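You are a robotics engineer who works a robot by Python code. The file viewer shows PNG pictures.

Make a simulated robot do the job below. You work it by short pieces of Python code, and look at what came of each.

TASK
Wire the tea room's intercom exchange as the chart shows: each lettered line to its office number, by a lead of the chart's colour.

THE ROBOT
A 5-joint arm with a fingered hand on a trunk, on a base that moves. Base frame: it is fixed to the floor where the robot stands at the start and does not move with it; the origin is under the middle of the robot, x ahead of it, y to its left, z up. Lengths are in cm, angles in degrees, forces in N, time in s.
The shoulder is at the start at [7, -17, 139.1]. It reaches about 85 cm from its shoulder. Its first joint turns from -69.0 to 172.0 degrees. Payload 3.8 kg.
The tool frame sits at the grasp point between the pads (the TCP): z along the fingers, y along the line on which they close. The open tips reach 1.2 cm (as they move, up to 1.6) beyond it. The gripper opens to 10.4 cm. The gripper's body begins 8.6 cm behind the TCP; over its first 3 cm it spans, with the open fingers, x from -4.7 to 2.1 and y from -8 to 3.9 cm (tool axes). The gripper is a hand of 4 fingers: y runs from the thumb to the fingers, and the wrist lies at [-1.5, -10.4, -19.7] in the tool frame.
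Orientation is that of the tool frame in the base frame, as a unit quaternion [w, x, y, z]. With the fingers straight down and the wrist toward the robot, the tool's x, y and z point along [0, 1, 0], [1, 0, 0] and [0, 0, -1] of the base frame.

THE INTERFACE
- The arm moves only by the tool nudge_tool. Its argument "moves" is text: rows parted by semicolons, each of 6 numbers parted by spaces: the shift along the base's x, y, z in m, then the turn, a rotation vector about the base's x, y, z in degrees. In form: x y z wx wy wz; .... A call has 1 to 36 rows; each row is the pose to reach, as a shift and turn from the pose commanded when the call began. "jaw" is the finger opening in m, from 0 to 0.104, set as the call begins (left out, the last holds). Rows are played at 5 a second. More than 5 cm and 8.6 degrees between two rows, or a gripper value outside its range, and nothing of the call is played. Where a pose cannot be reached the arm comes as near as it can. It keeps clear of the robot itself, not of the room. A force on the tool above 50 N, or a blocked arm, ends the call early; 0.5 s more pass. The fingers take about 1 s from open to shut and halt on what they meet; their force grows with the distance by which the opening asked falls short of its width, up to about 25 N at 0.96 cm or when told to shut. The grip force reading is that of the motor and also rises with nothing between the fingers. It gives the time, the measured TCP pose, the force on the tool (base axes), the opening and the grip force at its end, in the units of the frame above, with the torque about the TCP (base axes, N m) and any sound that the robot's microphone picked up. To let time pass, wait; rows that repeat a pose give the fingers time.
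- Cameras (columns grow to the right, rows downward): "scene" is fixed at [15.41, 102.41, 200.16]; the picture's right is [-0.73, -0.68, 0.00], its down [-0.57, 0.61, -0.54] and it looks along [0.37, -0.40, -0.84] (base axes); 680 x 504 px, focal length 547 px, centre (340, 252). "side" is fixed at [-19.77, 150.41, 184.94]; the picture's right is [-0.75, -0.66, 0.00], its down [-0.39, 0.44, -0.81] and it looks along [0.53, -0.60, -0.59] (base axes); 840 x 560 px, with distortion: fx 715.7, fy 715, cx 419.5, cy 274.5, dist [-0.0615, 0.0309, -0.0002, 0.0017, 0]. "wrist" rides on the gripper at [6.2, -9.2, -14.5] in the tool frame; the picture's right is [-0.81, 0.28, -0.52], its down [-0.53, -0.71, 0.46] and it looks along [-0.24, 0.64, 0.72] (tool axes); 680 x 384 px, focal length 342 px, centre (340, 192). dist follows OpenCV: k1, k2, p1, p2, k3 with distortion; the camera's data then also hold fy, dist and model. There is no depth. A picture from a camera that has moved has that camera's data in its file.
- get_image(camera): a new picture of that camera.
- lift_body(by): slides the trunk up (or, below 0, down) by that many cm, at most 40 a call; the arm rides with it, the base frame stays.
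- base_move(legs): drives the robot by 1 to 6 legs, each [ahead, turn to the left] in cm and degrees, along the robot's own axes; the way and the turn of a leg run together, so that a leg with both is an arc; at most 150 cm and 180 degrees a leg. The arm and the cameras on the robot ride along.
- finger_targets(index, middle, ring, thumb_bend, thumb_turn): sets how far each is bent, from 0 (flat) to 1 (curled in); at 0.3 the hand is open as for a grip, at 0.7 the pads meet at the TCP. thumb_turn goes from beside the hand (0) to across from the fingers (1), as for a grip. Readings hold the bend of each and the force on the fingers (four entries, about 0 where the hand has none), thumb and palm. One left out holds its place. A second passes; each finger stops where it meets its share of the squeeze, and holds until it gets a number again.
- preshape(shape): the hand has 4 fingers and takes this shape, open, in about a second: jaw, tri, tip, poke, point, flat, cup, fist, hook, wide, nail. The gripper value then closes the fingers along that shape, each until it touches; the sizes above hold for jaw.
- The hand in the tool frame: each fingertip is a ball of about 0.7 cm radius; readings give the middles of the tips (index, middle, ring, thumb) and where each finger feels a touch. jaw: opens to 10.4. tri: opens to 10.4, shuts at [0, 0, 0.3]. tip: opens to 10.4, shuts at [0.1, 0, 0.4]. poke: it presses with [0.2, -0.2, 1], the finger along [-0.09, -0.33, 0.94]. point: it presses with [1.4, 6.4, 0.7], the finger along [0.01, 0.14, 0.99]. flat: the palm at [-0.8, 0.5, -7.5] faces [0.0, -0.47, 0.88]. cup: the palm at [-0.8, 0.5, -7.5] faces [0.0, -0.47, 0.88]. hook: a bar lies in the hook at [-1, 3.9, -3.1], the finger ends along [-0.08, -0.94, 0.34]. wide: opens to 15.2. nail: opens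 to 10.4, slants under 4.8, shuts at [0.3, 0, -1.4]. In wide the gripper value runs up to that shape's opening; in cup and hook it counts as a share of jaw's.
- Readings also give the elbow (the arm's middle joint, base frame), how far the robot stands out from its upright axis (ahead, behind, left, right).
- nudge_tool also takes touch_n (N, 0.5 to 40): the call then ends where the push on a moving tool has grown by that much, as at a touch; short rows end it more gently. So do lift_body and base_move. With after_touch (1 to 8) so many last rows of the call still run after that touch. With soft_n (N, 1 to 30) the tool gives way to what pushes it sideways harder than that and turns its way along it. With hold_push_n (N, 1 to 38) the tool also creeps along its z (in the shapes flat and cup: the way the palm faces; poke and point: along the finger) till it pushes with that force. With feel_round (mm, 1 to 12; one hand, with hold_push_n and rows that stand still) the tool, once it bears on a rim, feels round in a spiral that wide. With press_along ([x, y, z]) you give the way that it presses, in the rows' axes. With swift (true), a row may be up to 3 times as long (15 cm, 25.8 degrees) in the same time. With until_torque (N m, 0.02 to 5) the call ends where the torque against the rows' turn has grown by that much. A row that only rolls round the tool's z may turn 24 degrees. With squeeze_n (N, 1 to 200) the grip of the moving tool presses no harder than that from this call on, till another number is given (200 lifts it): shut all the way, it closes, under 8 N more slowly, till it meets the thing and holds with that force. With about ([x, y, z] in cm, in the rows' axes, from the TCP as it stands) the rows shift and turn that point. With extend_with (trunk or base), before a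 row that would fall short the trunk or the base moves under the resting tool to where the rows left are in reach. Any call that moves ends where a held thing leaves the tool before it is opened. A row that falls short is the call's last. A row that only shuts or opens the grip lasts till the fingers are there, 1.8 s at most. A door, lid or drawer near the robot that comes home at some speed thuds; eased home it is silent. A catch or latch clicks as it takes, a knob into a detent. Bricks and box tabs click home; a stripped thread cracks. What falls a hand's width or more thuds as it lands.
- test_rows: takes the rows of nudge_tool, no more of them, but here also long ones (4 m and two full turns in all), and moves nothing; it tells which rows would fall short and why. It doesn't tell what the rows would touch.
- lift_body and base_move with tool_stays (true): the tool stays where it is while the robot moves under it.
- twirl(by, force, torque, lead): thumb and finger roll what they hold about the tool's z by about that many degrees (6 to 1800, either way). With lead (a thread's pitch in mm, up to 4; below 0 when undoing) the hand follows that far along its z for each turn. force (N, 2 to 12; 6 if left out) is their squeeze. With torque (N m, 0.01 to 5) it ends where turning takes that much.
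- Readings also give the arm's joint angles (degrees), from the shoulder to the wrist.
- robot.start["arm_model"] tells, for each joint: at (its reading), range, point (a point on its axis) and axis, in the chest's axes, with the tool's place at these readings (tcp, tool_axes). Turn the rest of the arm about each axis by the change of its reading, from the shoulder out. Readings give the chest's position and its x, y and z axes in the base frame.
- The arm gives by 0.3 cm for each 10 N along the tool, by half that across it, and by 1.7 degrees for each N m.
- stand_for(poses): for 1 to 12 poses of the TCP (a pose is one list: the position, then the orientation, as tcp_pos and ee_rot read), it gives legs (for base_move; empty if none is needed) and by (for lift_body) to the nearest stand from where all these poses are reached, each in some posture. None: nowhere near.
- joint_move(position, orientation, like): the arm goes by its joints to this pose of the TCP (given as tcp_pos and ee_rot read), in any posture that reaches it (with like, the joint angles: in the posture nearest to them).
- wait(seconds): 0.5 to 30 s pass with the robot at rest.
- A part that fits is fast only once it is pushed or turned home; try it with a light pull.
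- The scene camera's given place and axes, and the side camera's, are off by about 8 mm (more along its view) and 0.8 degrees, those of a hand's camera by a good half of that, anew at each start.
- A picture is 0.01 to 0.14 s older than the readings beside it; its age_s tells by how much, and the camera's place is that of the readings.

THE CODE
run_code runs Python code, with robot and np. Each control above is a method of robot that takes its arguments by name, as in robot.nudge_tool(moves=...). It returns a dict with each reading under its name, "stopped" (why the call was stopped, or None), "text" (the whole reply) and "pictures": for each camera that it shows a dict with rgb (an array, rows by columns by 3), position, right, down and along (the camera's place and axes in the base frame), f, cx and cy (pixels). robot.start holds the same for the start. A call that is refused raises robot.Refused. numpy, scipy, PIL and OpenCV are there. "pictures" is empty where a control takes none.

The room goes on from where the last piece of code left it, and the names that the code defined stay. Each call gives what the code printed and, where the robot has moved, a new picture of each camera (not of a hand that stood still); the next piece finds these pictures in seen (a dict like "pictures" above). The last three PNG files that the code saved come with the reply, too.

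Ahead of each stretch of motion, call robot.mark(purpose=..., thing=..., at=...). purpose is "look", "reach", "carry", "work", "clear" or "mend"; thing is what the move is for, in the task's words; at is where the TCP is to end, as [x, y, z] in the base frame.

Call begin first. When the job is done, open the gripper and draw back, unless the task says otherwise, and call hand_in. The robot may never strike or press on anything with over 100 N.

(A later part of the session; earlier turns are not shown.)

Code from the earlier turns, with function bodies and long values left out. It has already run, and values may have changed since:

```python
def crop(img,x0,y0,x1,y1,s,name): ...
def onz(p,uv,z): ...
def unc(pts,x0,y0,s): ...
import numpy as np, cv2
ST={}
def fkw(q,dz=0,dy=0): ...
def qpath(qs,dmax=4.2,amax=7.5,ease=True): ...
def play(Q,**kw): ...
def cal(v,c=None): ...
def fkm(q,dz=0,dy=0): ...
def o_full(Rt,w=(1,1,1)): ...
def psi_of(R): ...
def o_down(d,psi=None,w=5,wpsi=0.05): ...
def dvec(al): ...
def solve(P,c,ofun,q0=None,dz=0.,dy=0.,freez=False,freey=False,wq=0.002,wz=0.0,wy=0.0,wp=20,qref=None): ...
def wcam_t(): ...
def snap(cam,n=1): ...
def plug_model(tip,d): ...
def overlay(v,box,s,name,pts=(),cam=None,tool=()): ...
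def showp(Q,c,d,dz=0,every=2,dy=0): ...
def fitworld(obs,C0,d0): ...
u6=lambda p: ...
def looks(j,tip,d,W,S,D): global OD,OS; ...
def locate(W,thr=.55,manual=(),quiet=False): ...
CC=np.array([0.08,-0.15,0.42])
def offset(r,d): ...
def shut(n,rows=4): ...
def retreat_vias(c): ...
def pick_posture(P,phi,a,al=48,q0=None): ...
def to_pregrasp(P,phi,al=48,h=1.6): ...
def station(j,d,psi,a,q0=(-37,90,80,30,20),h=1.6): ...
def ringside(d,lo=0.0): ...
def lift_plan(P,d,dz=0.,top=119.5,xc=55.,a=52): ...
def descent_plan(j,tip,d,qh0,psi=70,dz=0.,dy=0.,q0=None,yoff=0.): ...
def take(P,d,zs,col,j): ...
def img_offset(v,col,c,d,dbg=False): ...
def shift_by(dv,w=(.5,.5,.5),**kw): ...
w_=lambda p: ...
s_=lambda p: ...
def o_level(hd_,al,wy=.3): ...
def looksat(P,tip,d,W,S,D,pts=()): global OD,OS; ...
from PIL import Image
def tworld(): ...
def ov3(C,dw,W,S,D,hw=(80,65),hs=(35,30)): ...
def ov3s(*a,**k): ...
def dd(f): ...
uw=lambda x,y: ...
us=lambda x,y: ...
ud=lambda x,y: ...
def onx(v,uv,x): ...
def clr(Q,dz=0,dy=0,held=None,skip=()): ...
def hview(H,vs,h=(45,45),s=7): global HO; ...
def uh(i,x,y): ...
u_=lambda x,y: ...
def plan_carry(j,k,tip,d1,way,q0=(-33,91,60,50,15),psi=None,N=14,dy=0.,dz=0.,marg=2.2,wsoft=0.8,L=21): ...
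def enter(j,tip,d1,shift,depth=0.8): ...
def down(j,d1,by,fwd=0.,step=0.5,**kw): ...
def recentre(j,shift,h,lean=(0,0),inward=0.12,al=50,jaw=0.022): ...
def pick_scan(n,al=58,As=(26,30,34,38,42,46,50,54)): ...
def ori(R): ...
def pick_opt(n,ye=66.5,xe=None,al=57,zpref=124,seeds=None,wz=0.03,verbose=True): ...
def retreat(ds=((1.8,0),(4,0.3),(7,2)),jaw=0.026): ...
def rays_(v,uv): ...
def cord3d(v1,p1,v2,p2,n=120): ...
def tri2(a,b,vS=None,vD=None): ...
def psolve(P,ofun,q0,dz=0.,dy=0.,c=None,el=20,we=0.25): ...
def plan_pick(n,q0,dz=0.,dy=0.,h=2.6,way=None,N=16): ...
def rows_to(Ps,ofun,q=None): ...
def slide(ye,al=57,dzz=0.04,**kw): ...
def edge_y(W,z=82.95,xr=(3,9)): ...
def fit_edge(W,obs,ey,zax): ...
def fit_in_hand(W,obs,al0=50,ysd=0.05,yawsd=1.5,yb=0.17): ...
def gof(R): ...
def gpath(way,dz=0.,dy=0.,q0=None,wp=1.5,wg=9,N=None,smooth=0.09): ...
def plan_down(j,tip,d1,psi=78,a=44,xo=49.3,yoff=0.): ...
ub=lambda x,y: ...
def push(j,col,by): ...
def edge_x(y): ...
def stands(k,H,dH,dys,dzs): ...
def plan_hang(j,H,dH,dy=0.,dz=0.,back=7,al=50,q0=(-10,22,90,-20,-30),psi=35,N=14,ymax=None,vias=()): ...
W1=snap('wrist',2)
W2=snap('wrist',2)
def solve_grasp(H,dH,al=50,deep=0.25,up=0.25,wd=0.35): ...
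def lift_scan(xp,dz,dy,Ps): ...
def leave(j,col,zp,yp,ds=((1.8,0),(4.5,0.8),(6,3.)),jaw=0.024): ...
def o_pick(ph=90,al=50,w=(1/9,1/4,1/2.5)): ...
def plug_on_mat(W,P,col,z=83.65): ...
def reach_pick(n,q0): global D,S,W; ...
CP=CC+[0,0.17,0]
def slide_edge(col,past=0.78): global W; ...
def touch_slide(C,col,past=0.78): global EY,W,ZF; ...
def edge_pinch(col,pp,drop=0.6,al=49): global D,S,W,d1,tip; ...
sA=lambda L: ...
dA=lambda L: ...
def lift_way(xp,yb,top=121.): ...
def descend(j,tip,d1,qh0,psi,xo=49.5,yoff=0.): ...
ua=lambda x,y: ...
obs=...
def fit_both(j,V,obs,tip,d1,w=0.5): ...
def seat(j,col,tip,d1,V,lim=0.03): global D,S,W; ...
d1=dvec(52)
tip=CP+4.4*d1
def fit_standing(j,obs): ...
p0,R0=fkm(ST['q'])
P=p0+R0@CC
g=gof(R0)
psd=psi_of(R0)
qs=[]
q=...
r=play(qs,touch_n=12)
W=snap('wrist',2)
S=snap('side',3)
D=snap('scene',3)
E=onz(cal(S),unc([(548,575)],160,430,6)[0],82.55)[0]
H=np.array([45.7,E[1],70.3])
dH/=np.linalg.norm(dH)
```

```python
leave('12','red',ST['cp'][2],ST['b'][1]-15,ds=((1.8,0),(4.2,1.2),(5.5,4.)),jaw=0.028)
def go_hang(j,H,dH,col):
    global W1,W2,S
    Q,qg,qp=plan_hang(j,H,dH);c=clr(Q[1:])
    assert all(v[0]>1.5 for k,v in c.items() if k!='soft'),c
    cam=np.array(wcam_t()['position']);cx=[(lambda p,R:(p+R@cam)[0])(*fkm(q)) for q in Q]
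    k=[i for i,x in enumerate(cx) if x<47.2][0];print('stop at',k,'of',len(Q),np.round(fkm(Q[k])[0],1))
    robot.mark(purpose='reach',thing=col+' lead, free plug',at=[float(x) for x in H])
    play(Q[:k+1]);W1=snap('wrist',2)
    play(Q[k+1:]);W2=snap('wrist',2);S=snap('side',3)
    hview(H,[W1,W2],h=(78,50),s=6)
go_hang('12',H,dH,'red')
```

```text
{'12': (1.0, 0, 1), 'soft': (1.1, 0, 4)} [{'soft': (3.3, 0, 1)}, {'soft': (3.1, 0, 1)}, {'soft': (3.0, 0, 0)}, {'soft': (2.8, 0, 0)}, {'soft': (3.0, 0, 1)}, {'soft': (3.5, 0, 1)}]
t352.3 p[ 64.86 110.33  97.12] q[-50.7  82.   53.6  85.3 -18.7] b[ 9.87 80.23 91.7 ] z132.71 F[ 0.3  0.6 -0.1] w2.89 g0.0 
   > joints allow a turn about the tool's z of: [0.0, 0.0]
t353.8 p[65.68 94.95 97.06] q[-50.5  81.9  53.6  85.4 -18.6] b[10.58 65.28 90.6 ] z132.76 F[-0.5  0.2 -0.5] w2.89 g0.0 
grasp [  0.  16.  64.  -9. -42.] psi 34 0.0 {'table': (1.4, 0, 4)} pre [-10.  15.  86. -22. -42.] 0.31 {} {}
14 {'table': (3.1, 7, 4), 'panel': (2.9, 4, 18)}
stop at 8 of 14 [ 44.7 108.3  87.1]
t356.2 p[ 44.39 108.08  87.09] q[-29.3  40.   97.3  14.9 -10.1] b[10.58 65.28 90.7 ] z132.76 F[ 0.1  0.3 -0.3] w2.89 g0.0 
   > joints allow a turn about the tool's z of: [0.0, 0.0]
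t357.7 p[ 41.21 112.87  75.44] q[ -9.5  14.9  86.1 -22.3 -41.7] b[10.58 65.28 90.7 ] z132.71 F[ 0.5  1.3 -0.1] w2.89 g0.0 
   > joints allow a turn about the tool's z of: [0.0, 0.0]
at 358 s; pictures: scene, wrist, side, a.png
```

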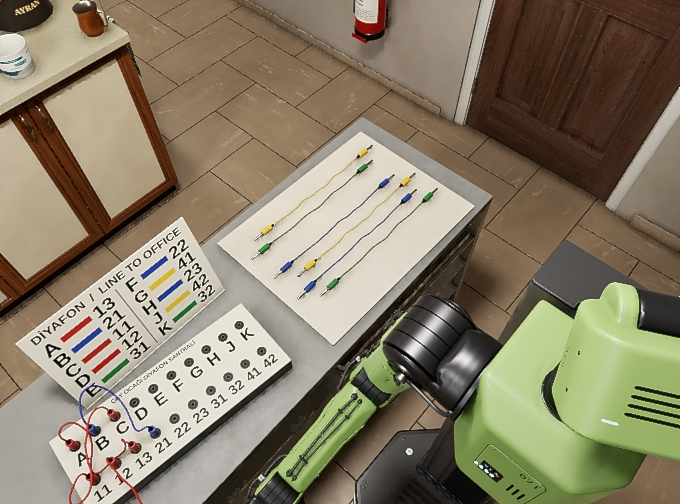

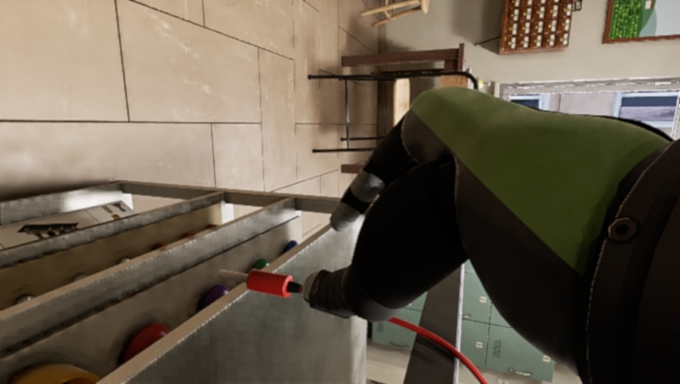

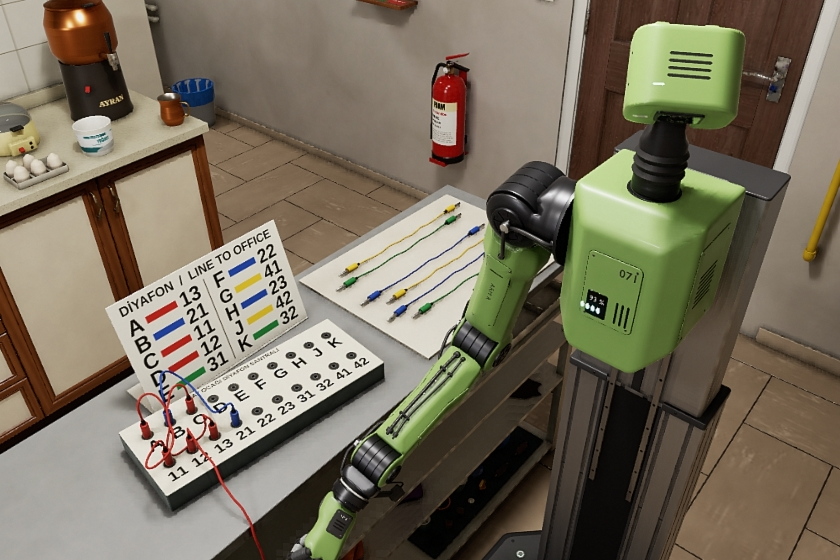

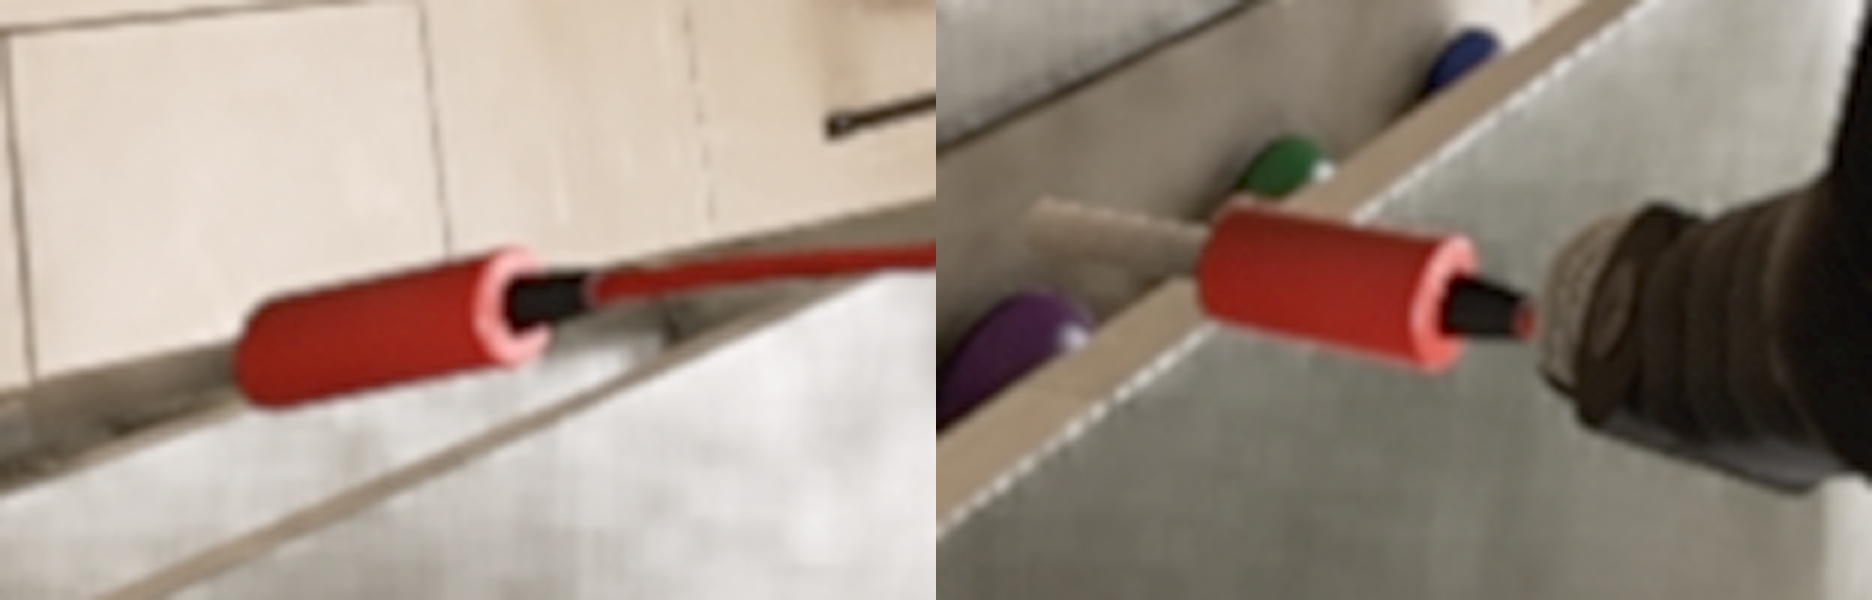

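```python
o1=[(W1,2.85,uh(0,272,356),0.6),(W1,5.85,uh(0,513,306),0.5),(W1,6.95,uh(0,592,290),0.7)]
o2=[(W2,0.3,uh(1,1053,228),0.6),(W2,2.85,uh(1,1230,264),0.6),(W2,5.85,uh(1,1444,303),0.5),(W2,6.95,uh(1,1525,319),0.7)]
H,dH=fitworld(o1+o2,H,dH)
def grab(H,dH,deep=0.36,al=50):
    global W,d1,tip
    qg,qm=solve_grasp(H,dH,al=al,deep=deep,up=0.3)
    r=play(qpath([ST['q'],qm,qg],dmax=1.8))
    r=shut(5.5,4)
    d1=dvec(al);tip=CP+4.65*d1;print('offset %.2f'%offset(r,d1))
    W=snap('wrist',2);overlay(W,(190,195,370,295),6,'a.png',tool=plug_model(tip,d1))
grab(H,dH)
```

```text
centre [ 45.84 116.52  68.94] dir [-0.01 -0.   -1.  ] sd [0.03 0.07 0.05 0.02 0.01 0.3 ] res [ 0.2 -0.2 -0.8  0.3  1.3 -0.2  0.7  0.4 -1.1 -0.6 -0.4  0.1  0.5  0.1  0.1 -0.1 -0. ]
[  3.   15.2  55.6  -0.9 -45. ] psi 36 0.0 [0.77 0.   0.64] {'table': (0.8, 0, 4)} [ -1.7  15.1  65.6  -6.4 -44.4]
t359.3 p[ 45.88 116.68  69.72] q[  3.   15.2  55.8  -0.9 -45.1] b[10.58 65.28 90.7 ] z132.71 F[ 0.6 -0.5 -0.7] w2.89 g0.2 
   > joints allow a turn about the tool's z of: [0.0, 0.0]
t361.4 p[ 45.89 116.66  69.69] q[  3.   15.2  55.7  -0.9 -45.1] b[10.58 65.28 90.7 ] z132.71 F[-0.1 -0.2  0.1] w0.95 g5.7 
   > mean force: [0.14, -0.04, -0.01]
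   > touch: [[0.2, 0.72, 0.2], -, -, [0.25, -0.6, 0.12]]
   > joints allow a turn about the tool's z of: [0.0, 0.0]
offset -0.59
at 361 s; pictures: scene, wrist, side, a.png
```

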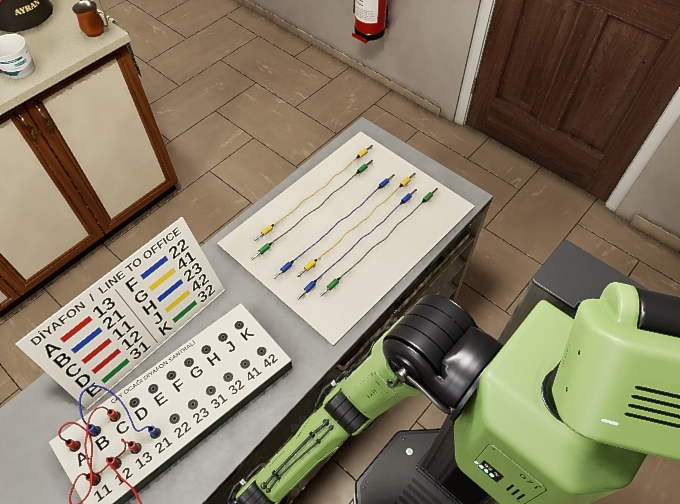

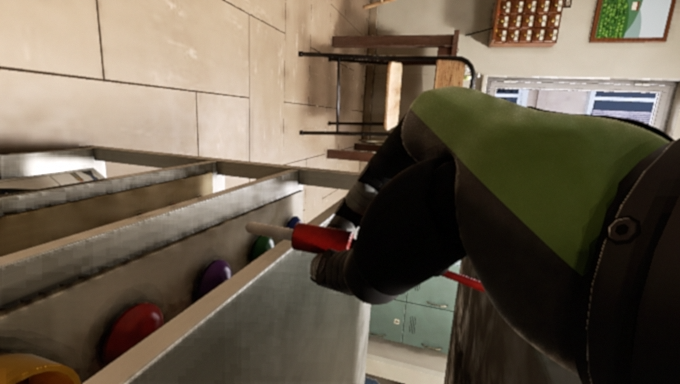

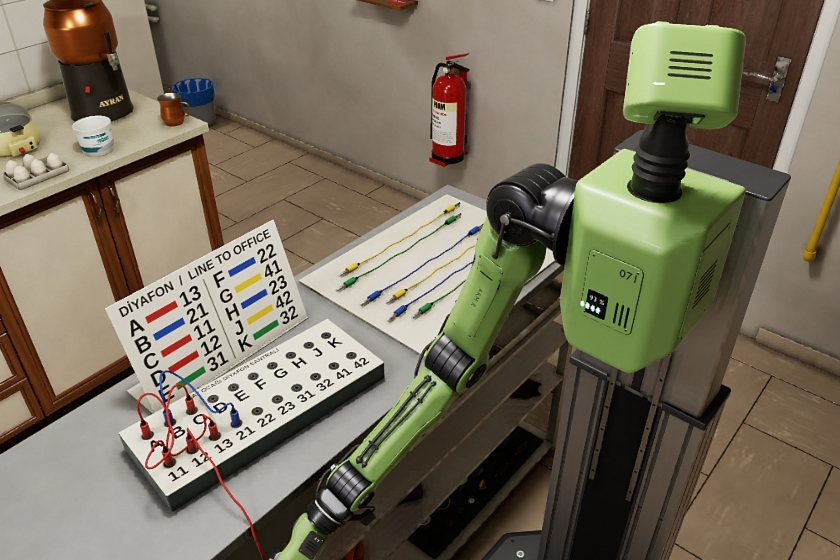

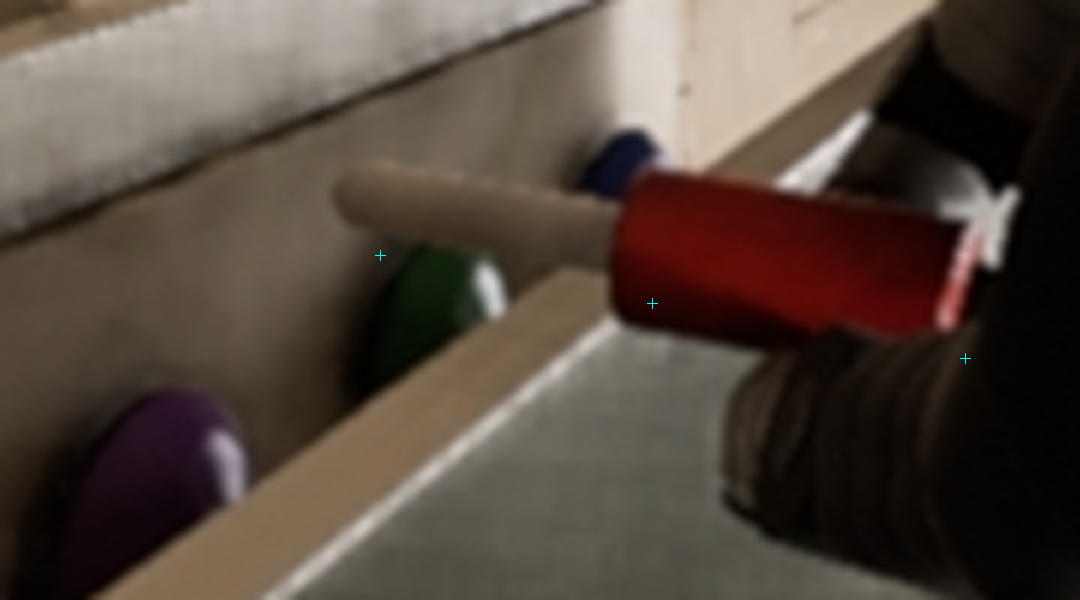

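```python
robot.mark(purpose='mend',thing='red lead, free plug',at=[float(x) for x in ST['p']])
n_=ST['R']@np.array([-d1[2],0,d1[0]])
p0,R0=fkm(ST['q']);q,_,_,c=solve(p0+R0@CC-0.36*n_-[0,0,0.1],CC,o_full(R0,(.5,.5,.5)))
r=play([ST['q'].copy(),q,q],jaw=0.02)
Wo=snap('wrist',1)
r=shut(5.5,3);print('offset %.2f'%offset(r,d1))
W=snap('wrist',2)
Image.fromarray(np.vstack([overlay(v,(190,205,370,285),6,None,tool=plug_model(tip,d1)) for v in (Wo,W)])).save('a.png')
```

```text
t363.1 p[ 45.42 116.41  69.63] q[  2.5  15.   56.3  -0.9 -45.2] b[10.58 65.28 90.7 ] z132.71 F[-0.1  0.6 -0.3] w1.93 g0.1 
   > joints allow a turn about the tool's z of: [0.0, 0.0]
t364.6 p[ 45.44 116.39  69.63] q[  2.5  15.   56.3  -0.9 -45.2] b[10.58 65.28 90.7 ] z132.71 F[-0.4 -0.3  0.2] w1.30 g6.0 
   > mean force: [-0.01, -0.02, 0.03]
   > touch: [[0.1, 0.65, 0.24], -, -, [-0.02, -0.86, 0.29]]
   > joints allow a turn about the tool's z of: [0.0, 0.0]
offset -0.06
at 365 s; pictures: scene, wrist, side, a.png
```

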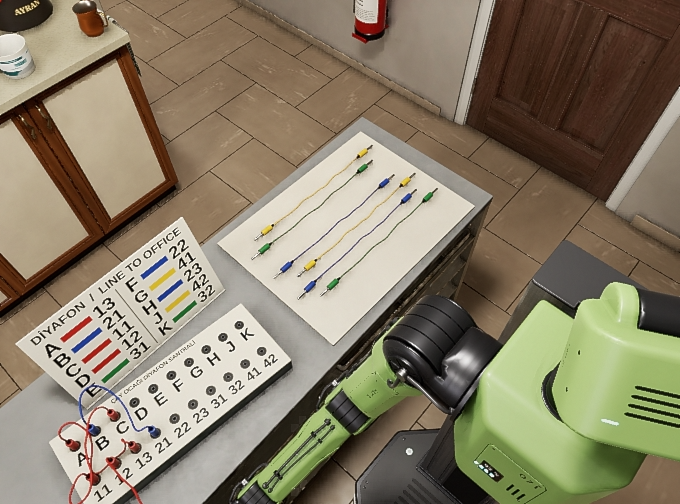

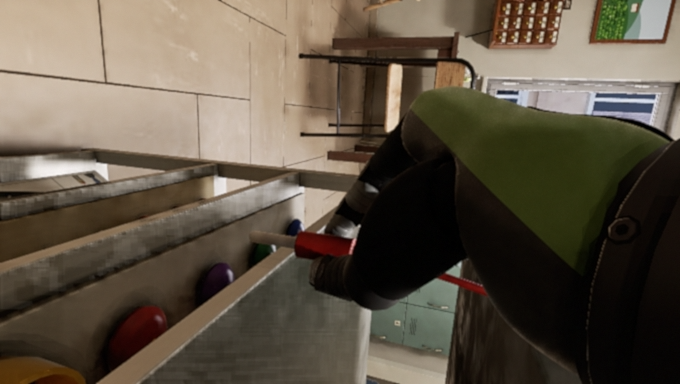

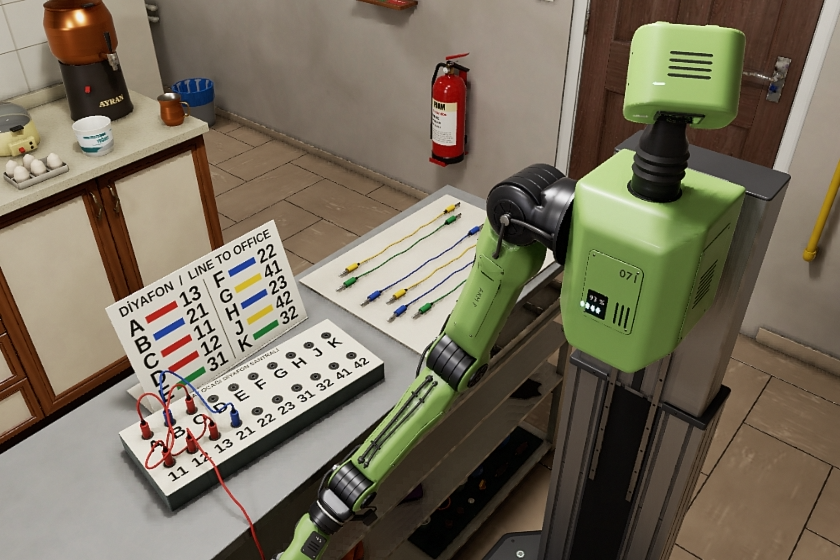

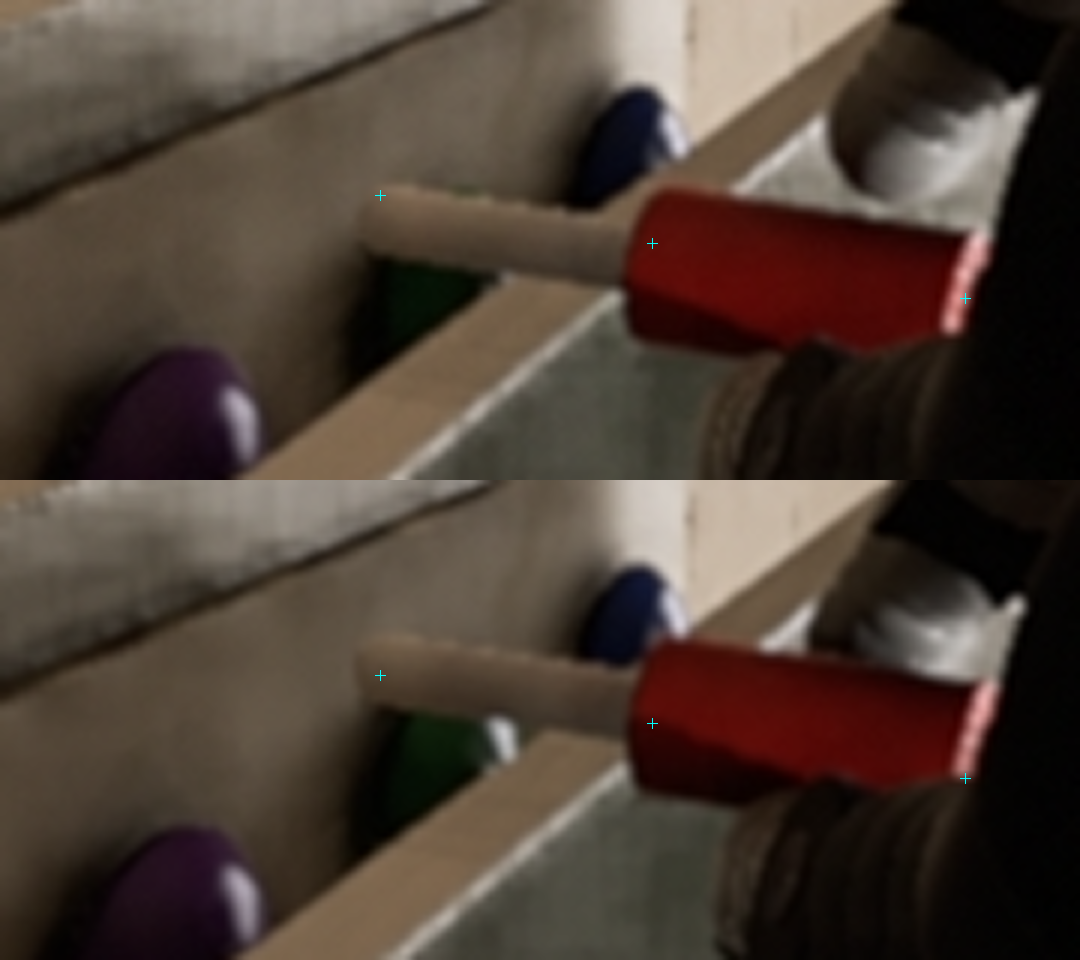

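```python
import inspect
fs=[k for k,v in globals().items() if inspect.isfunction(v) and v.__module__ in (None,'__main__',globals().get('__name__'))]
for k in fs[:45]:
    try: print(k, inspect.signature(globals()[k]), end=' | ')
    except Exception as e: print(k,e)
print()
Q,qh=plan_carry('12','D',tip,d1,[(43.8,115.5,78),(45.5,114,90),(52,113,100),(61,112,107),(69,109,107),(72.7,105.5,100)],q0=(-36,76,61,45,3))
print(len(Q),qh)
showp(Q) if False else None
```

```text
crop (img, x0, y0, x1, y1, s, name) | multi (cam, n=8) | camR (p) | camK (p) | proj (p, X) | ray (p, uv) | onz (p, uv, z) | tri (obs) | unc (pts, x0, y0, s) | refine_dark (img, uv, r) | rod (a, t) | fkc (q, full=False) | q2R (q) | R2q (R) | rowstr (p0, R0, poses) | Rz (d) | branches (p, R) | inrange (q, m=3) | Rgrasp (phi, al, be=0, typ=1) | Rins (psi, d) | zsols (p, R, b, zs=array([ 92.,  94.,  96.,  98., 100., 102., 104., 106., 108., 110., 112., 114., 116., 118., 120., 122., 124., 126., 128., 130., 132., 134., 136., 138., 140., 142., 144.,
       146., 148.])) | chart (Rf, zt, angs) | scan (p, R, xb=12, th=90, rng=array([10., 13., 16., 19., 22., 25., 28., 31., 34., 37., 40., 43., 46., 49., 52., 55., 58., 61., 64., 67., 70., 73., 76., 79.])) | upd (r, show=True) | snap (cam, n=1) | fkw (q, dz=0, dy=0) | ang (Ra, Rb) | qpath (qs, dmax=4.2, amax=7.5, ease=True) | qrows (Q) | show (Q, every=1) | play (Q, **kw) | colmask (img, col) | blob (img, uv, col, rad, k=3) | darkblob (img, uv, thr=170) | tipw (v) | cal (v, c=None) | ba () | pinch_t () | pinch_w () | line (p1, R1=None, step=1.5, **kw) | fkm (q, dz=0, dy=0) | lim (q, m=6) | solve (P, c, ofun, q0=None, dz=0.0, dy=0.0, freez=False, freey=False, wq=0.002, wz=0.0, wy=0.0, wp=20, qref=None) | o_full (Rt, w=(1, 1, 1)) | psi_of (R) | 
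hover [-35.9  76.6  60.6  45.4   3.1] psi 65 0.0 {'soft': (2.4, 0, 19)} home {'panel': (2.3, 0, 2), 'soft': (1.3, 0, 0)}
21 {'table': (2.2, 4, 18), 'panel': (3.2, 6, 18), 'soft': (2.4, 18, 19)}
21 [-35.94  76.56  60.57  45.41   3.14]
at 365 s; pictures: none, as the robot has not moved
```

```python
pe,Re=fkw(qh)[:2]
print(pe)
robot.mark(purpose='carry',thing='free plug of the red lead from 12, to line D',at=[float(x) for x in np.round(pe,1)])
r=play(Q)
print(offset(r,d1))
W=snap('wrist',4);S=snap('side',4);D=snap('scene',4)
V=locate(W)
looks('D',tip,d1,V,S,D)
```

```text
[ 72.85 104.61  94.05]
t369.3 p[ 72.83 104.57  93.96] q[-36.   76.7  60.2  45.9   3.3] b[10.58 65.28 90.7 ] z132.71 F[ 0.1 -0.8 -0.2] w1.25 g5.5 
   > touch: [[0.1, 0.67, 0.33], -, -, [0.01, -0.79, 0.22]]
   > joints allow a turn about the tool's z of: [0.0, 0.0]
-0.0625506099105127
D 0.79 [-0.15 -0.13]; E 0.65 [-0.12 -0.1 ]; F 0.74 [-0.11 -0.06]; 22 0.64 [-0.1  -0.07]; 
shift [ 0.13  0.01  0.07  0.02 -0.09 -0.07] res [ 0.1  0.5  0.3  0.  -0.1 -0.2 -0.2 -0. ]
at 369 s; pictures: scene, wrist, side, a.png
```

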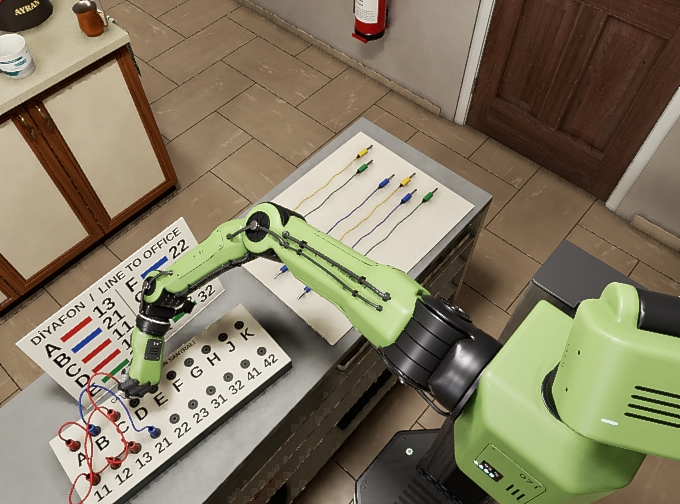

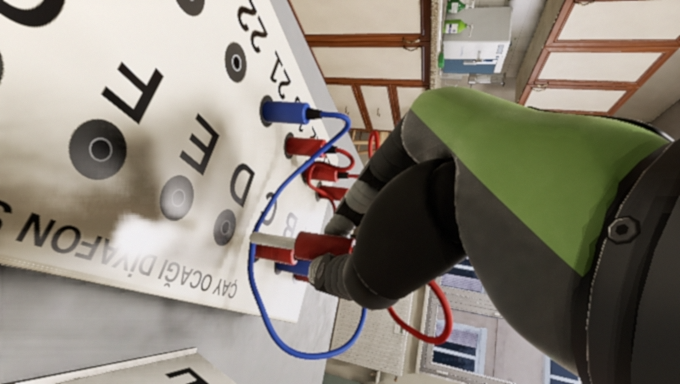

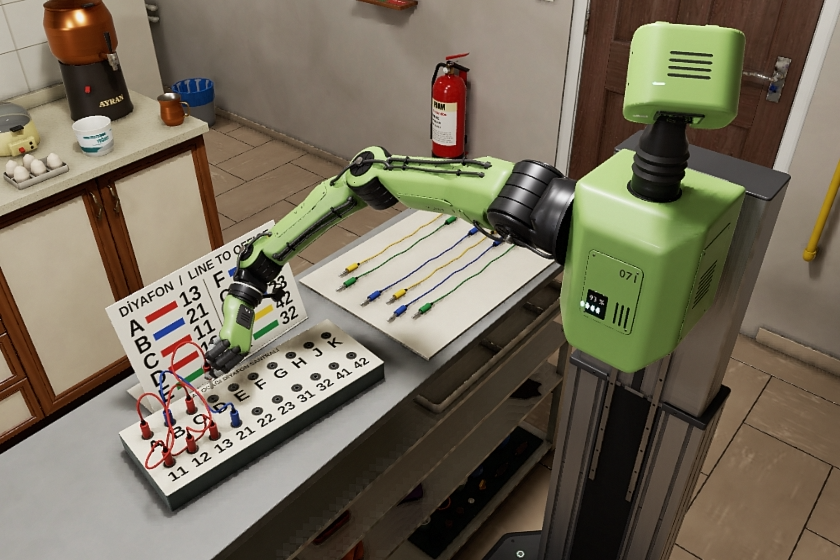

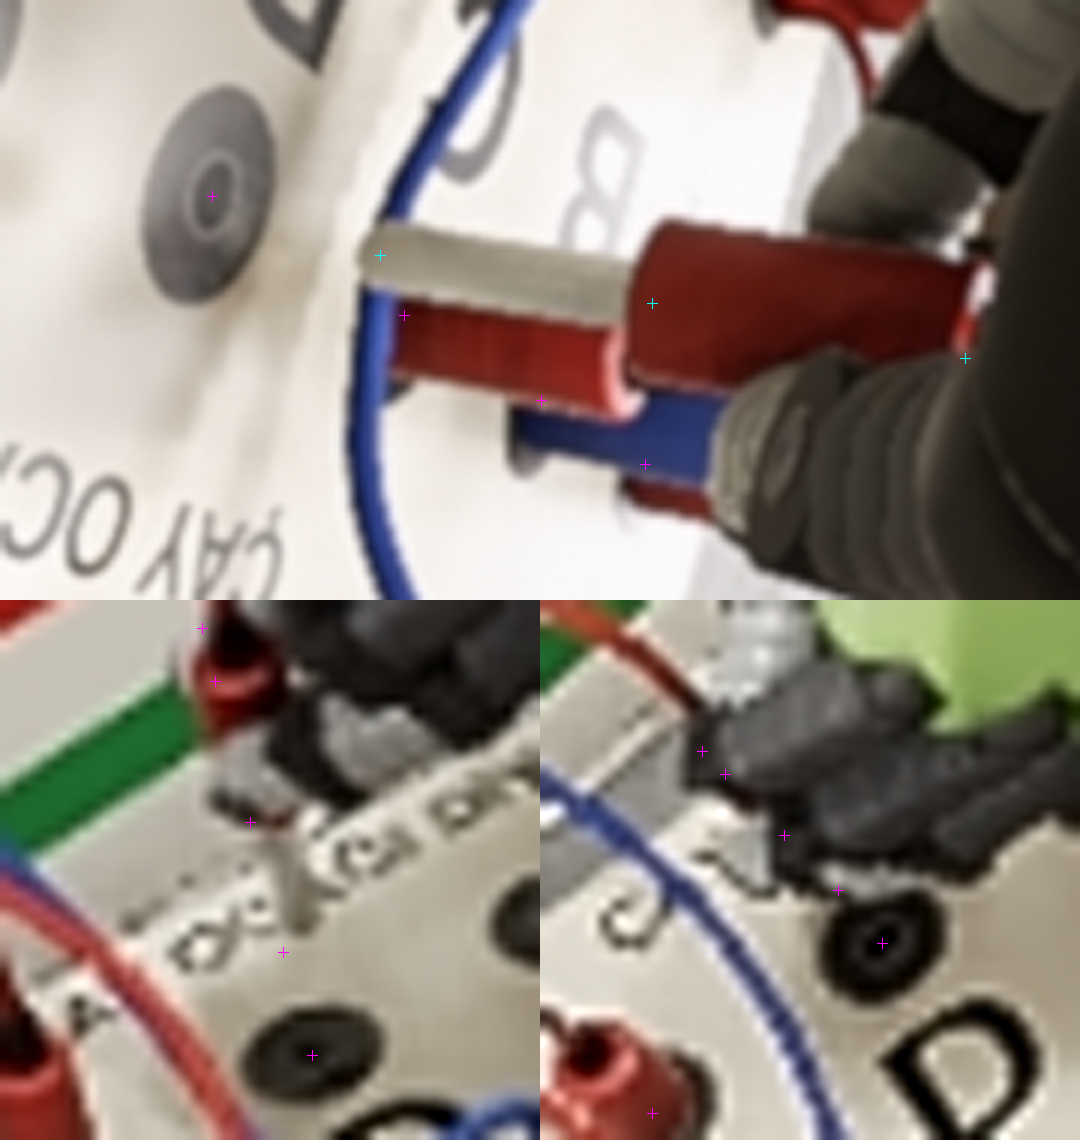

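```python
for f_ in (fit_both,enter,seat,fit_standing,push,down,shut):
    print('=====',f_.__name__); dd(f_)
print(obs if 'obs' in globals() else None)
```

```text
'cx': 340.0, 'cy': 192.0, 'age_s': 0.046, 'rgb': array([[[254, 253, 247],
        [255, 253, 248],
        [255, 253, 248],
        ...,
        [207, 198, 183],
        [206, 196, 182],
        [206, 197, 183]],

       [[255, 253, 248],
        [255, 253, 248],
        [255, 253, 248],
        ...,
        [207, 197, 183],
        [206, 197, 183],
        [206, 196, 182]],

       [[255, 253, 247],
        [255, 253, 247],
        [255, 253, 248],
        ...,
        [206, 197, 182],
        [208, 198, 184],
        [207, 198, 183]],

       ...,

       [[243, 239, 227],
        [244, 239, 228],
        [243, 239, 227],
        ...,
        [ 56,  52,  46],
        [ 56,  52,  46],
        [ 57,  53,  47]],

       [[244, 240, 229],
        [245, 241, 230],
        [244, 240, 229],
        ...,
        [ 56,  52,  47],
        [ 56,  51,  46],
        [ 55,  51,  46]],

       [[244, 239, 228],
        [245, 241, 230],
        [245, 240, 228],
        ...,
        [ 54,  51,  45],
        [ 55,  51,  46],
        [ 56,  52,  47]]], shape=(384, 680, 3), dtype=uint8), 'cam': 'wrist', 'tR': array([[-0.11, -0.99,  0.11],
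       [-0.52,  0.15,  0.84],
       [-0.85,  0.04, -0.53]]), 'tp': array([ 65.39, 114.78,  94.03]), 'tips': array([[ 0.07,  1.11,  0.28],
       [-0.85, -0.24, -5.74],
       [-2.46, -0.4 , -6.51],
       [ 0.11, -1.3 ,  0.3 ]]), 'shift': array([0.06, 0.05, 0.17])}, 0.3, array([253.58, 226.08]), 0.5), ({'position': array([72.23, 97.96, 96.05]), 'right': array([-0.24,  0.03,  0.97]), 'down': array([0.81, 0.55, 0.18]), 'along': array([-0.53,  0.83, -0.15]), 'f': 341.5, 'cx': 340.0, 'cy': 192.0, 'age_s': 0.046, 'rgb': array([[[254, 253, 247],
        [255, 253, 248],
        [255, 253, 248],
        ...,
        [207, 198, 183],
        [206, 196, 182],
        [206, 197, 183]],

       [[255, 253, 248],
        [255, 253, 248],
        [255, 253, 248],
        ...,
        [207, 197, 183],
        [206, 197, 183],
        [206, 196, 182]],

       [[255, 253, 247],
        [255, 253, 247],
        [255, 253, 248],
        ...,
        [206, 197, 182],
        [208, 198, 184],
        [207, 198, 183]],

       ...,

       [[243, 239, 227],
        [244, 239, 228],
        [243, 239, 227],
        ...,
        [ 56,  52,  46],
        [ 56,  52,  46],
        [ 57,  53,  47]],

       [[244, 240, 229],
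        [245, 241, 230],
        [244, 240, 229],
        ...,
        [ 56,  52,  47],
        [ 56,  51,  46],
        [ 55,  51,  46]],

       [[244, 239, 228],
        [245, 241, 230],
        [245, 240, 228],
        ...,
        [ 54,  51,  45],
        [ 55,  51,  46],
        [ 56,  52,  47]]], shape=(384, 680, 3), dtype=uint8), 'cam': 'wrist', 'tR': array([[-0.11, -0.99,  0.11],
       [-0.52,  0.15,  0.84],
       [-0.85,  0.04, -0.53]]), 'tp': array([ 65.39, 114.78,  94.03]), 'tips': array([[ 0.07,  1.11,  0.28],
       [-0.85, -0.24, -5.74],
       [-2.46, -0.4 , -6.51],
       [ 0.11, -1.3 ,  0.3 ]]), 'shift': array([0.06, 0.05, 0.17])}, None, array([289.58, 235.75]), 0.4), ({'position': array([72.23, 97.96, 96.05]), 'right': array([-0.24,  0.03,  0.97]), 'down': array([0.81, 0.55, 0.18]), 'along': array([-0.53,  0.83, -0.15]), 'f': 341.5, 'cx': 340.0, 'cy': 192.0, 'age_s': 0.046, 'rgb': array([[[254, 253, 247],
        [255, 253, 248],
        [255, 253, 248],
        ...,
        [207, 198, 183],
        [206, 196, 182],
        [206, 197, 183]],

       [[255, 253, 248],
        [255, 253, 248],
        [255, 253, 248],
        ...,
        [207, 197, 183],
        [206, 197, 183],
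        [206, 196, 182]],

       [[255, 253, 247],
        [255, 253, 247],
        [255, 253, 248],
        ...,
        [206, 197, 182],
        [208, 198, 184],
        [207, 198, 183]],

       ...,

       [[243, 239, 227],
        [244, 239, 228],
        [243, 239, 227],
        ...,
        [ 56,  52,  46],
        [ 56,  52,  46],
        [ 57,  53,  47]],

       [[244, 240, 229],
        [245, 241, 230],
        [244, 240, 229],
        ...,
        [ 56,  52,  47],
        [ 56,  51,  46],
        [ 55,  51,  46]],

       [[244, 239, 228],
        [245, 241, 230],
        [245, 240, 228],
        ...,
        [ 54,  51,  45],
        [ 55,  51,  46],
        [ 56,  52,  47]]], shape=(384, 680, 3), dtype=uint8), 'cam': 'wrist', 'tR': array([[-0.11, -0.99,  0.11],
       [-0.52,  0.15,  0.84],
       [-0.85,  0.04, -0.53]]), 'tp': array([ 65.39, 114.78,  94.03]), 'tips': array([[ 0.07,  1.11,  0.28],
       [-0.85, -0.24, -5.74],
       [-2.46, -0.4 , -6.51],
       [ 0.11, -1.3 ,  0.3 ]]), 'shift': array([0.06, 0.05, 0.17])}, 2.85, array([297.92, 238.25]), 0.8), ({'position': array([-19.77, 150.41, 184.94]), 'right': array([-0.75, -0.66,  0.  ]), 'down': array([-0.39,  0.44, -0.81]), 'along': array([ 0.53, -0.6 , -0.59]), 'f': 715.7, 'cx': 419.5, 'cy': 274.5, 'fy': 715.0, 'dist': array([-0.06,  0.03, -0.  ,  0.  ,  0.  ]), 'model': 'radial', 'age_s': 0.04, 'rgb': array([[[168, 160, 142],
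        [179, 171, 155],
        [186, 179, 165],
        ...,
        [203, 199, 192],
        [197, 193, 186],
        [194, 190, 183]],

       [[164, 156, 139],
        [173, 166, 150],
        [184, 177, 163],
        ...,
        [203, 199, 192],
        [195, 191, 184],
        [194, 190, 184]],

       [[173, 166, 148],
        [171, 164, 147],
        [182, 175, 159],
        ...,
        [201, 197, 190],
        [194, 190, 183],
        [194, 190, 183]],

       ...,

       [[167, 165, 160],
        [168, 165, 160],
        [167, 164, 160],
        ...,
        [126, 102,  78],
        [127, 104,  79],
        [126, 104,  78]],

       [[168, 165, 161],
        [169, 166, 162],
        [169, 165, 162],
        ...,
        [126, 103,  79],
        [128, 104,  80],
        [128, 105,  80]],

       [[170, 167, 162],
        [169, 166, 162],
        [169, 166, 163],
        ...,
        [128, 105,  81],
        [127, 104,  80],
        [128, 105,  80]]], shape=(560, 840, 3), dtype=uint8), 'cam': 'side', 'tp': array([ 65.41, 114.8 ,  93.93]), 'tR': array([[-0.11, -0.99,  0.11],
       [-0.51,  0.15,  0.84],
       [-0.85,  0.04, -0.52]]), 'tips': array([[ 0.07,  1.11,  0.28],
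       [-0.85, -0.24, -5.74],
       [-2.46, -0.4 , -6.51],
       [ 0.11, -1.3 ,  0.3 ]])}, None, array([189.38, 436.54]), 0.8), ({'position': array([-19.77, 150.41, 184.94]), 'right': array([-0.75, -0.66,  0.  ]), 'down': array([-0.39,  0.44, -0.81]), 'along': array([ 0.53, -0.6 , -0.59]), 'f': 715.7, 'cx': 419.5, 'cy': 274.5, 'fy': 715.0, 'dist': array([-0.06,  0.03, -0.  ,  0.  ,  0.  ]), 'model': 'radial', 'age_s': 0.04, 'rgb': array([[[168, 160, 142],
        [179, 171, 155],
        [186, 179, 165],
        ...,
        [203, 199, 192],
        [197, 193, 186],
        [194, 190, 183]],

       [[164, 156, 139],
        [173, 166, 150],
        [184, 177, 163],
        ...,
        [203, 199, 192],
        [195, 191, 184],
        [194, 190, 184]],

       [[173, 166, 148],
        [171, 164, 147],
        [182, 175, 159],
        ...,
        [201, 197, 190],
        [194, 190, 183],
        [194, 190, 183]],

       ...,

       [[167, 165, 160],
        [168, 165, 160],
        [167, 164, 160],
        ...,
        [126, 102,  78],
        [127, 104,  79],
        [126, 104,  78]],

       [[168, 165, 161],
        [169, 166, 162],
        [169, 165, 162],
        ...,
        [126, 103,  79],
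        [128, 104,  80],
        [128, 105,  80]],

       [[170, 167, 162],
        [169, 166, 162],
        [169, 166, 163],
        ...,
        [128, 105,  81],
        [127, 104,  80],
        [128, 105,  80]]], shape=(560, 840, 3), dtype=uint8), 'cam': 'side', 'tp': array([ 65.41, 114.8 ,  93.93]), 'tR': array([[-0.11, -0.99,  0.11],
       [-0.51,  0.15,  0.84],
       [-0.85,  0.04, -0.52]]), 'tips': array([[ 0.07,  1.11,  0.28],
       [-0.85, -0.24, -5.74],
       [-2.46, -0.4 , -6.51],
       [ 0.11, -1.3 ,  0.3 ]])}, 5.85, array([184.04, 417.21]), 0.6)]
at 369 s; pictures: none, as the robot has not moved
```

```python
for f_ in (fit_both,enter,seat,fit_standing,push,down,shut):
    print('=====',f_.__name__); dd(f_)
```

```text
===== fit_both

 fitplug + NULL V, obs tip 4.35 d1 * - d1 call unpack_se =t2, d2 
 fit_in_hand + NULL V, obs get_iter o swap build_lis swap get_iter to L5 =o, o 0 binary_su V is_op to L4 to L2 o 1 None binary_sl list_appe to L2 end_for pop_top swap =o call unpack_se =t3, d3 
 t2, d2 build_tup t3, d3 build_tup build_tup get_iter to L8 unpack_se =t, d print + NULL ST 'R' binary_su d @ V 'tp' binary_su V 'tR' binary_su t @ + PT j binary_su - call pop_top to L7 end_for pop_top 
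 d2, d3 + =d, w t3 * 1 w - t2 * + d np linalg norm + NULL|self d call / build_tup return_va swap pop_top 
 swap =o reraise
===== enter

 psi_of + NULL ST 'R' binary_su call =ps ST 'q' binary_su build_lis =qs 
 0.8 0.0 depth unary_neg build_tup get_iter to L2 =h 
 solve + NULL PT j binary_su shift None 3 binary_sl - 0 0 h build_lis + tip o_down + NULL d1, ps 2 0.01 call qs -1 binary_su ('q0',) call_kw unpack_se =q pop_top =_, c qs append + NULL|self q call pop_top to L1 
 end_for pop_top 
 print + NULL 'enter' np round + NULL|self qs -1 binary_su 1 call round + NULL c 3 call 'psi %.0f' psi_of + NULL fkm + NULL q call 1 binary_su call % call pop_top 
 play + NULL qpath + NULL qs 0.8 3 False ('dmax', 'amax', 'ease') call_kw 3 ('touch_n',) call_kw =r 
 ST 'p' binary_su ST 'R' binary_su tip @ + shift None 3 binary_sl + PT j binary_su - =e print + NULL 'tip rel. jack' e 'offset %.2f' offset + NULL r, d1 call % call pop_top 
 e 2 binary_su unary_neg r build_tup return_va
===== seat

 robot mark + NULL|self 'work' col str format_si ' plug into jack ' j str format_si build_str ST 'p' binary_su build_lis (0, 0, 4.8) list_exte - get_iter x swap build_lis swap get_iter to L3 =x float + NULL x call list_appe to L2 end_for pop_top swap =x ('purpose', 'thing', 'at') call_kw pop_top 
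 enter + NULL j, tip d1, V 'shift' binary_su 0.75 ('depth',) call_kw unpack_se =depth, r offset + NULL r, d1 call =o False =ok 
 print + NULL clr + NULL ST 'q' binary_su build_lis 2.85 depth - unary_neg call call pop_top 
 r 'stopped' binary_su to_bool to L5 depth 0.45 bool(>) to L5 np linalg norm + NULL|self ST 'F' binary_su call 2.5 bool(<) to L5 
 shut + NULL 17 3 call =r offset + NULL r, d1 call =o2 print + NULL 'offsets %.2f %.2f' o, o2 build_tup % call pop_top 
 o, o2 + 2 / lim bool(<) to L5 push + NULL j, col 2.85 depth - 0.95 + call =ok 
 snap + NULL 'wrist' 2 call =W snap + NULL 'side' 2 call =S snap + NULL 'scene' 2 call =D 
 looks + NULL j, tip d1 W S D call pop_top ok return_va swap pop_top 
 swap =x reraise
===== fit_standing
j obs un 
 j build_tup <code object un at 0x7f6ac0e80b20, file "code196", line 3> make_func closure =un 
 obs un build_tup <code object res at 0x55af13c03ad0, file "code196", line 5> make_func closure =res 
 least_squares + NULL res build_lis (1, 0, 0, 0, 0) list_exte call =s un s x call unpack_se =T, d print + NULL 'depth %.2f' s x 0 binary_su % 'lean deg' np degrees + NULL|self s x 1 3 binary_sl call np round + NULL|self s fun 1 call call pop_top T, d build_tup return_va copy_free 
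 np array + NULL|self x 1 binary_su unary_neg x 2 binary_su unary_neg -1.0 build_lis call =d, d np linalg norm + NULL|self d call /= =d PT j binary_su x 3 binary_su x 4 binary_su x 0 binary_su unary_neg build_lis + =T, T d build_tup return_va copy_free 
 un x call unpack_se =T, d build_lis =o 
 obs get_iter to L3 unpack_se =v, s =uv, sg 
 s to L2 
 proj + NULL cal + NULL v call np array + NULL|self T, T 5 d * - build_lis call call unpack_se =a, b b, a - np linalg norm + NULL|self b, a - call / =e, o append + NULL|self uv, a - 0 binary_su e 1 binary_su * uv, a - 1 binary_su e 0 binary_su * - sg / call pop_top to L1 
 o list + NULL proj + NULL cal + NULL v call T, s d * - None binary_su call 0 binary_su uv - sg / call += =o to L1 
 end_for pop_top 
 np r_ o, x 3 binary_su 0.06 / x 4 binary_su 0.06 / build_tup binary_su return_va
===== push

 trunk + NULL by unary_neg 24 ('touch_n',) call_kw =r 
 'snap' r 'text' binary_su contains_ to L1 
 print + NULL 'NO SNAP' call pop_top False 
 max + NULL ST 'F' binary_su 2 binary_su 0 call =F 
 trunk + NULL min + NULL 1.5 0.45 0.052 F * + call F 3 + ('touch_n',) call_kw =r 
 col FILLED j store_sub print + NULL 'pull %.1f N' ST 'F' binary_su 2 binary_su unary_neg % call pop_top True
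===== down

 ST 'p' binary_su ST 'R' binary_su CC @ + =P psi_of + NULL ST 'R' binary_su call =ps np array + NULL|self np cos + NULL|self np radians + NULL|self ps call call np sin + NULL|self np radians + NULL|self ps call call 0 build_lis call =hz 
 fkm + NULL ST 'q' binary_su call unpack_se =p0, R0 p0, R0 CC @ + =P, R0 T np array + NULL|self build_lis (0, 0, -1.0) list_exte call @ =g 
 max + NULL 1 int + NULL np ceil + NULL|self abs + NULL by call step / call call call =n build_lis =qs ST 'q' binary_su =q 
 range + NULL 1 n 1 + call get_iter to L2 =i 
 solve + NULL P, hz fwd * min + NULL 1 1.5 i * n / call * + 0 0 by, i * n / build_lis - CC o_down + NULL g, ps 2 0.01 call q ('q0',) call_kw unpack_se =q pop_top =_ =c qs append + NULL|self q call pop_top to L1 
 end_for pop_top 
 c 0.5 bool(<) to L3 load_asse c call raise_var 
 play + NULL qs build_tup build_map kw dict_merg call_func return_va
===== shut
upd + NULL robot nudge_tool + NULL|self '; ' join + NULL|self '0 0 0 0 0 0' build_lis rows * call 0.0 n ('moves', 'jaw', 'squeeze_n') call_kw call return_va
at 369 s; pictures: none, as the robot has not moved
```

```python
obs=[(V,0.3,uw(390,256),0.5),(V,None,uw(600,289),0.4),(V,2.85,uw(658,299),0.8),(S,0.3,us(299,916),0.8),(S,None,us(282,850),0.6),(S,5.85,us(238,674),0.6)]
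tipn,dn=fit_both('D',V,obs,tip,d1)
print(tipn,dn,ST['R']@dn)
looks('D',tipn,dn,V,S,D)
```

```text
tip [ 3.84 -0.28  2.97] d [ 0.79 -0.06  0.6 ] alpha 52.7 yaw -3.6 len 4.25 off [ 0.16 -0.04 -0.21] res [ 0.7  0.7 -0.4 -1.3 -0.8  0.4 -0.3  0.1 -1.5  0.1 -0.6  1.1  0.3  0.3 -0.3]
alpha 54.9 yaw -3.3 along 0.35 offset 0.15 y -0.02 ct [0.08 0.14 0.33] res [ 1.1 -0.5  0.3 -1.5 -0.1 -0.4 -2.2]
[ 0.03 -0.07 -1.  ] [ 0.37 -0.63  2.15]
[ 0.01 -0.1  -0.99] [ 0.31 -0.44  2.05]
[ 3.84 -0.21  3.06] [ 0.81 -0.06  0.59] [ 0.02 -0.08 -1.  ]
at 369 s; pictures: a.png
```

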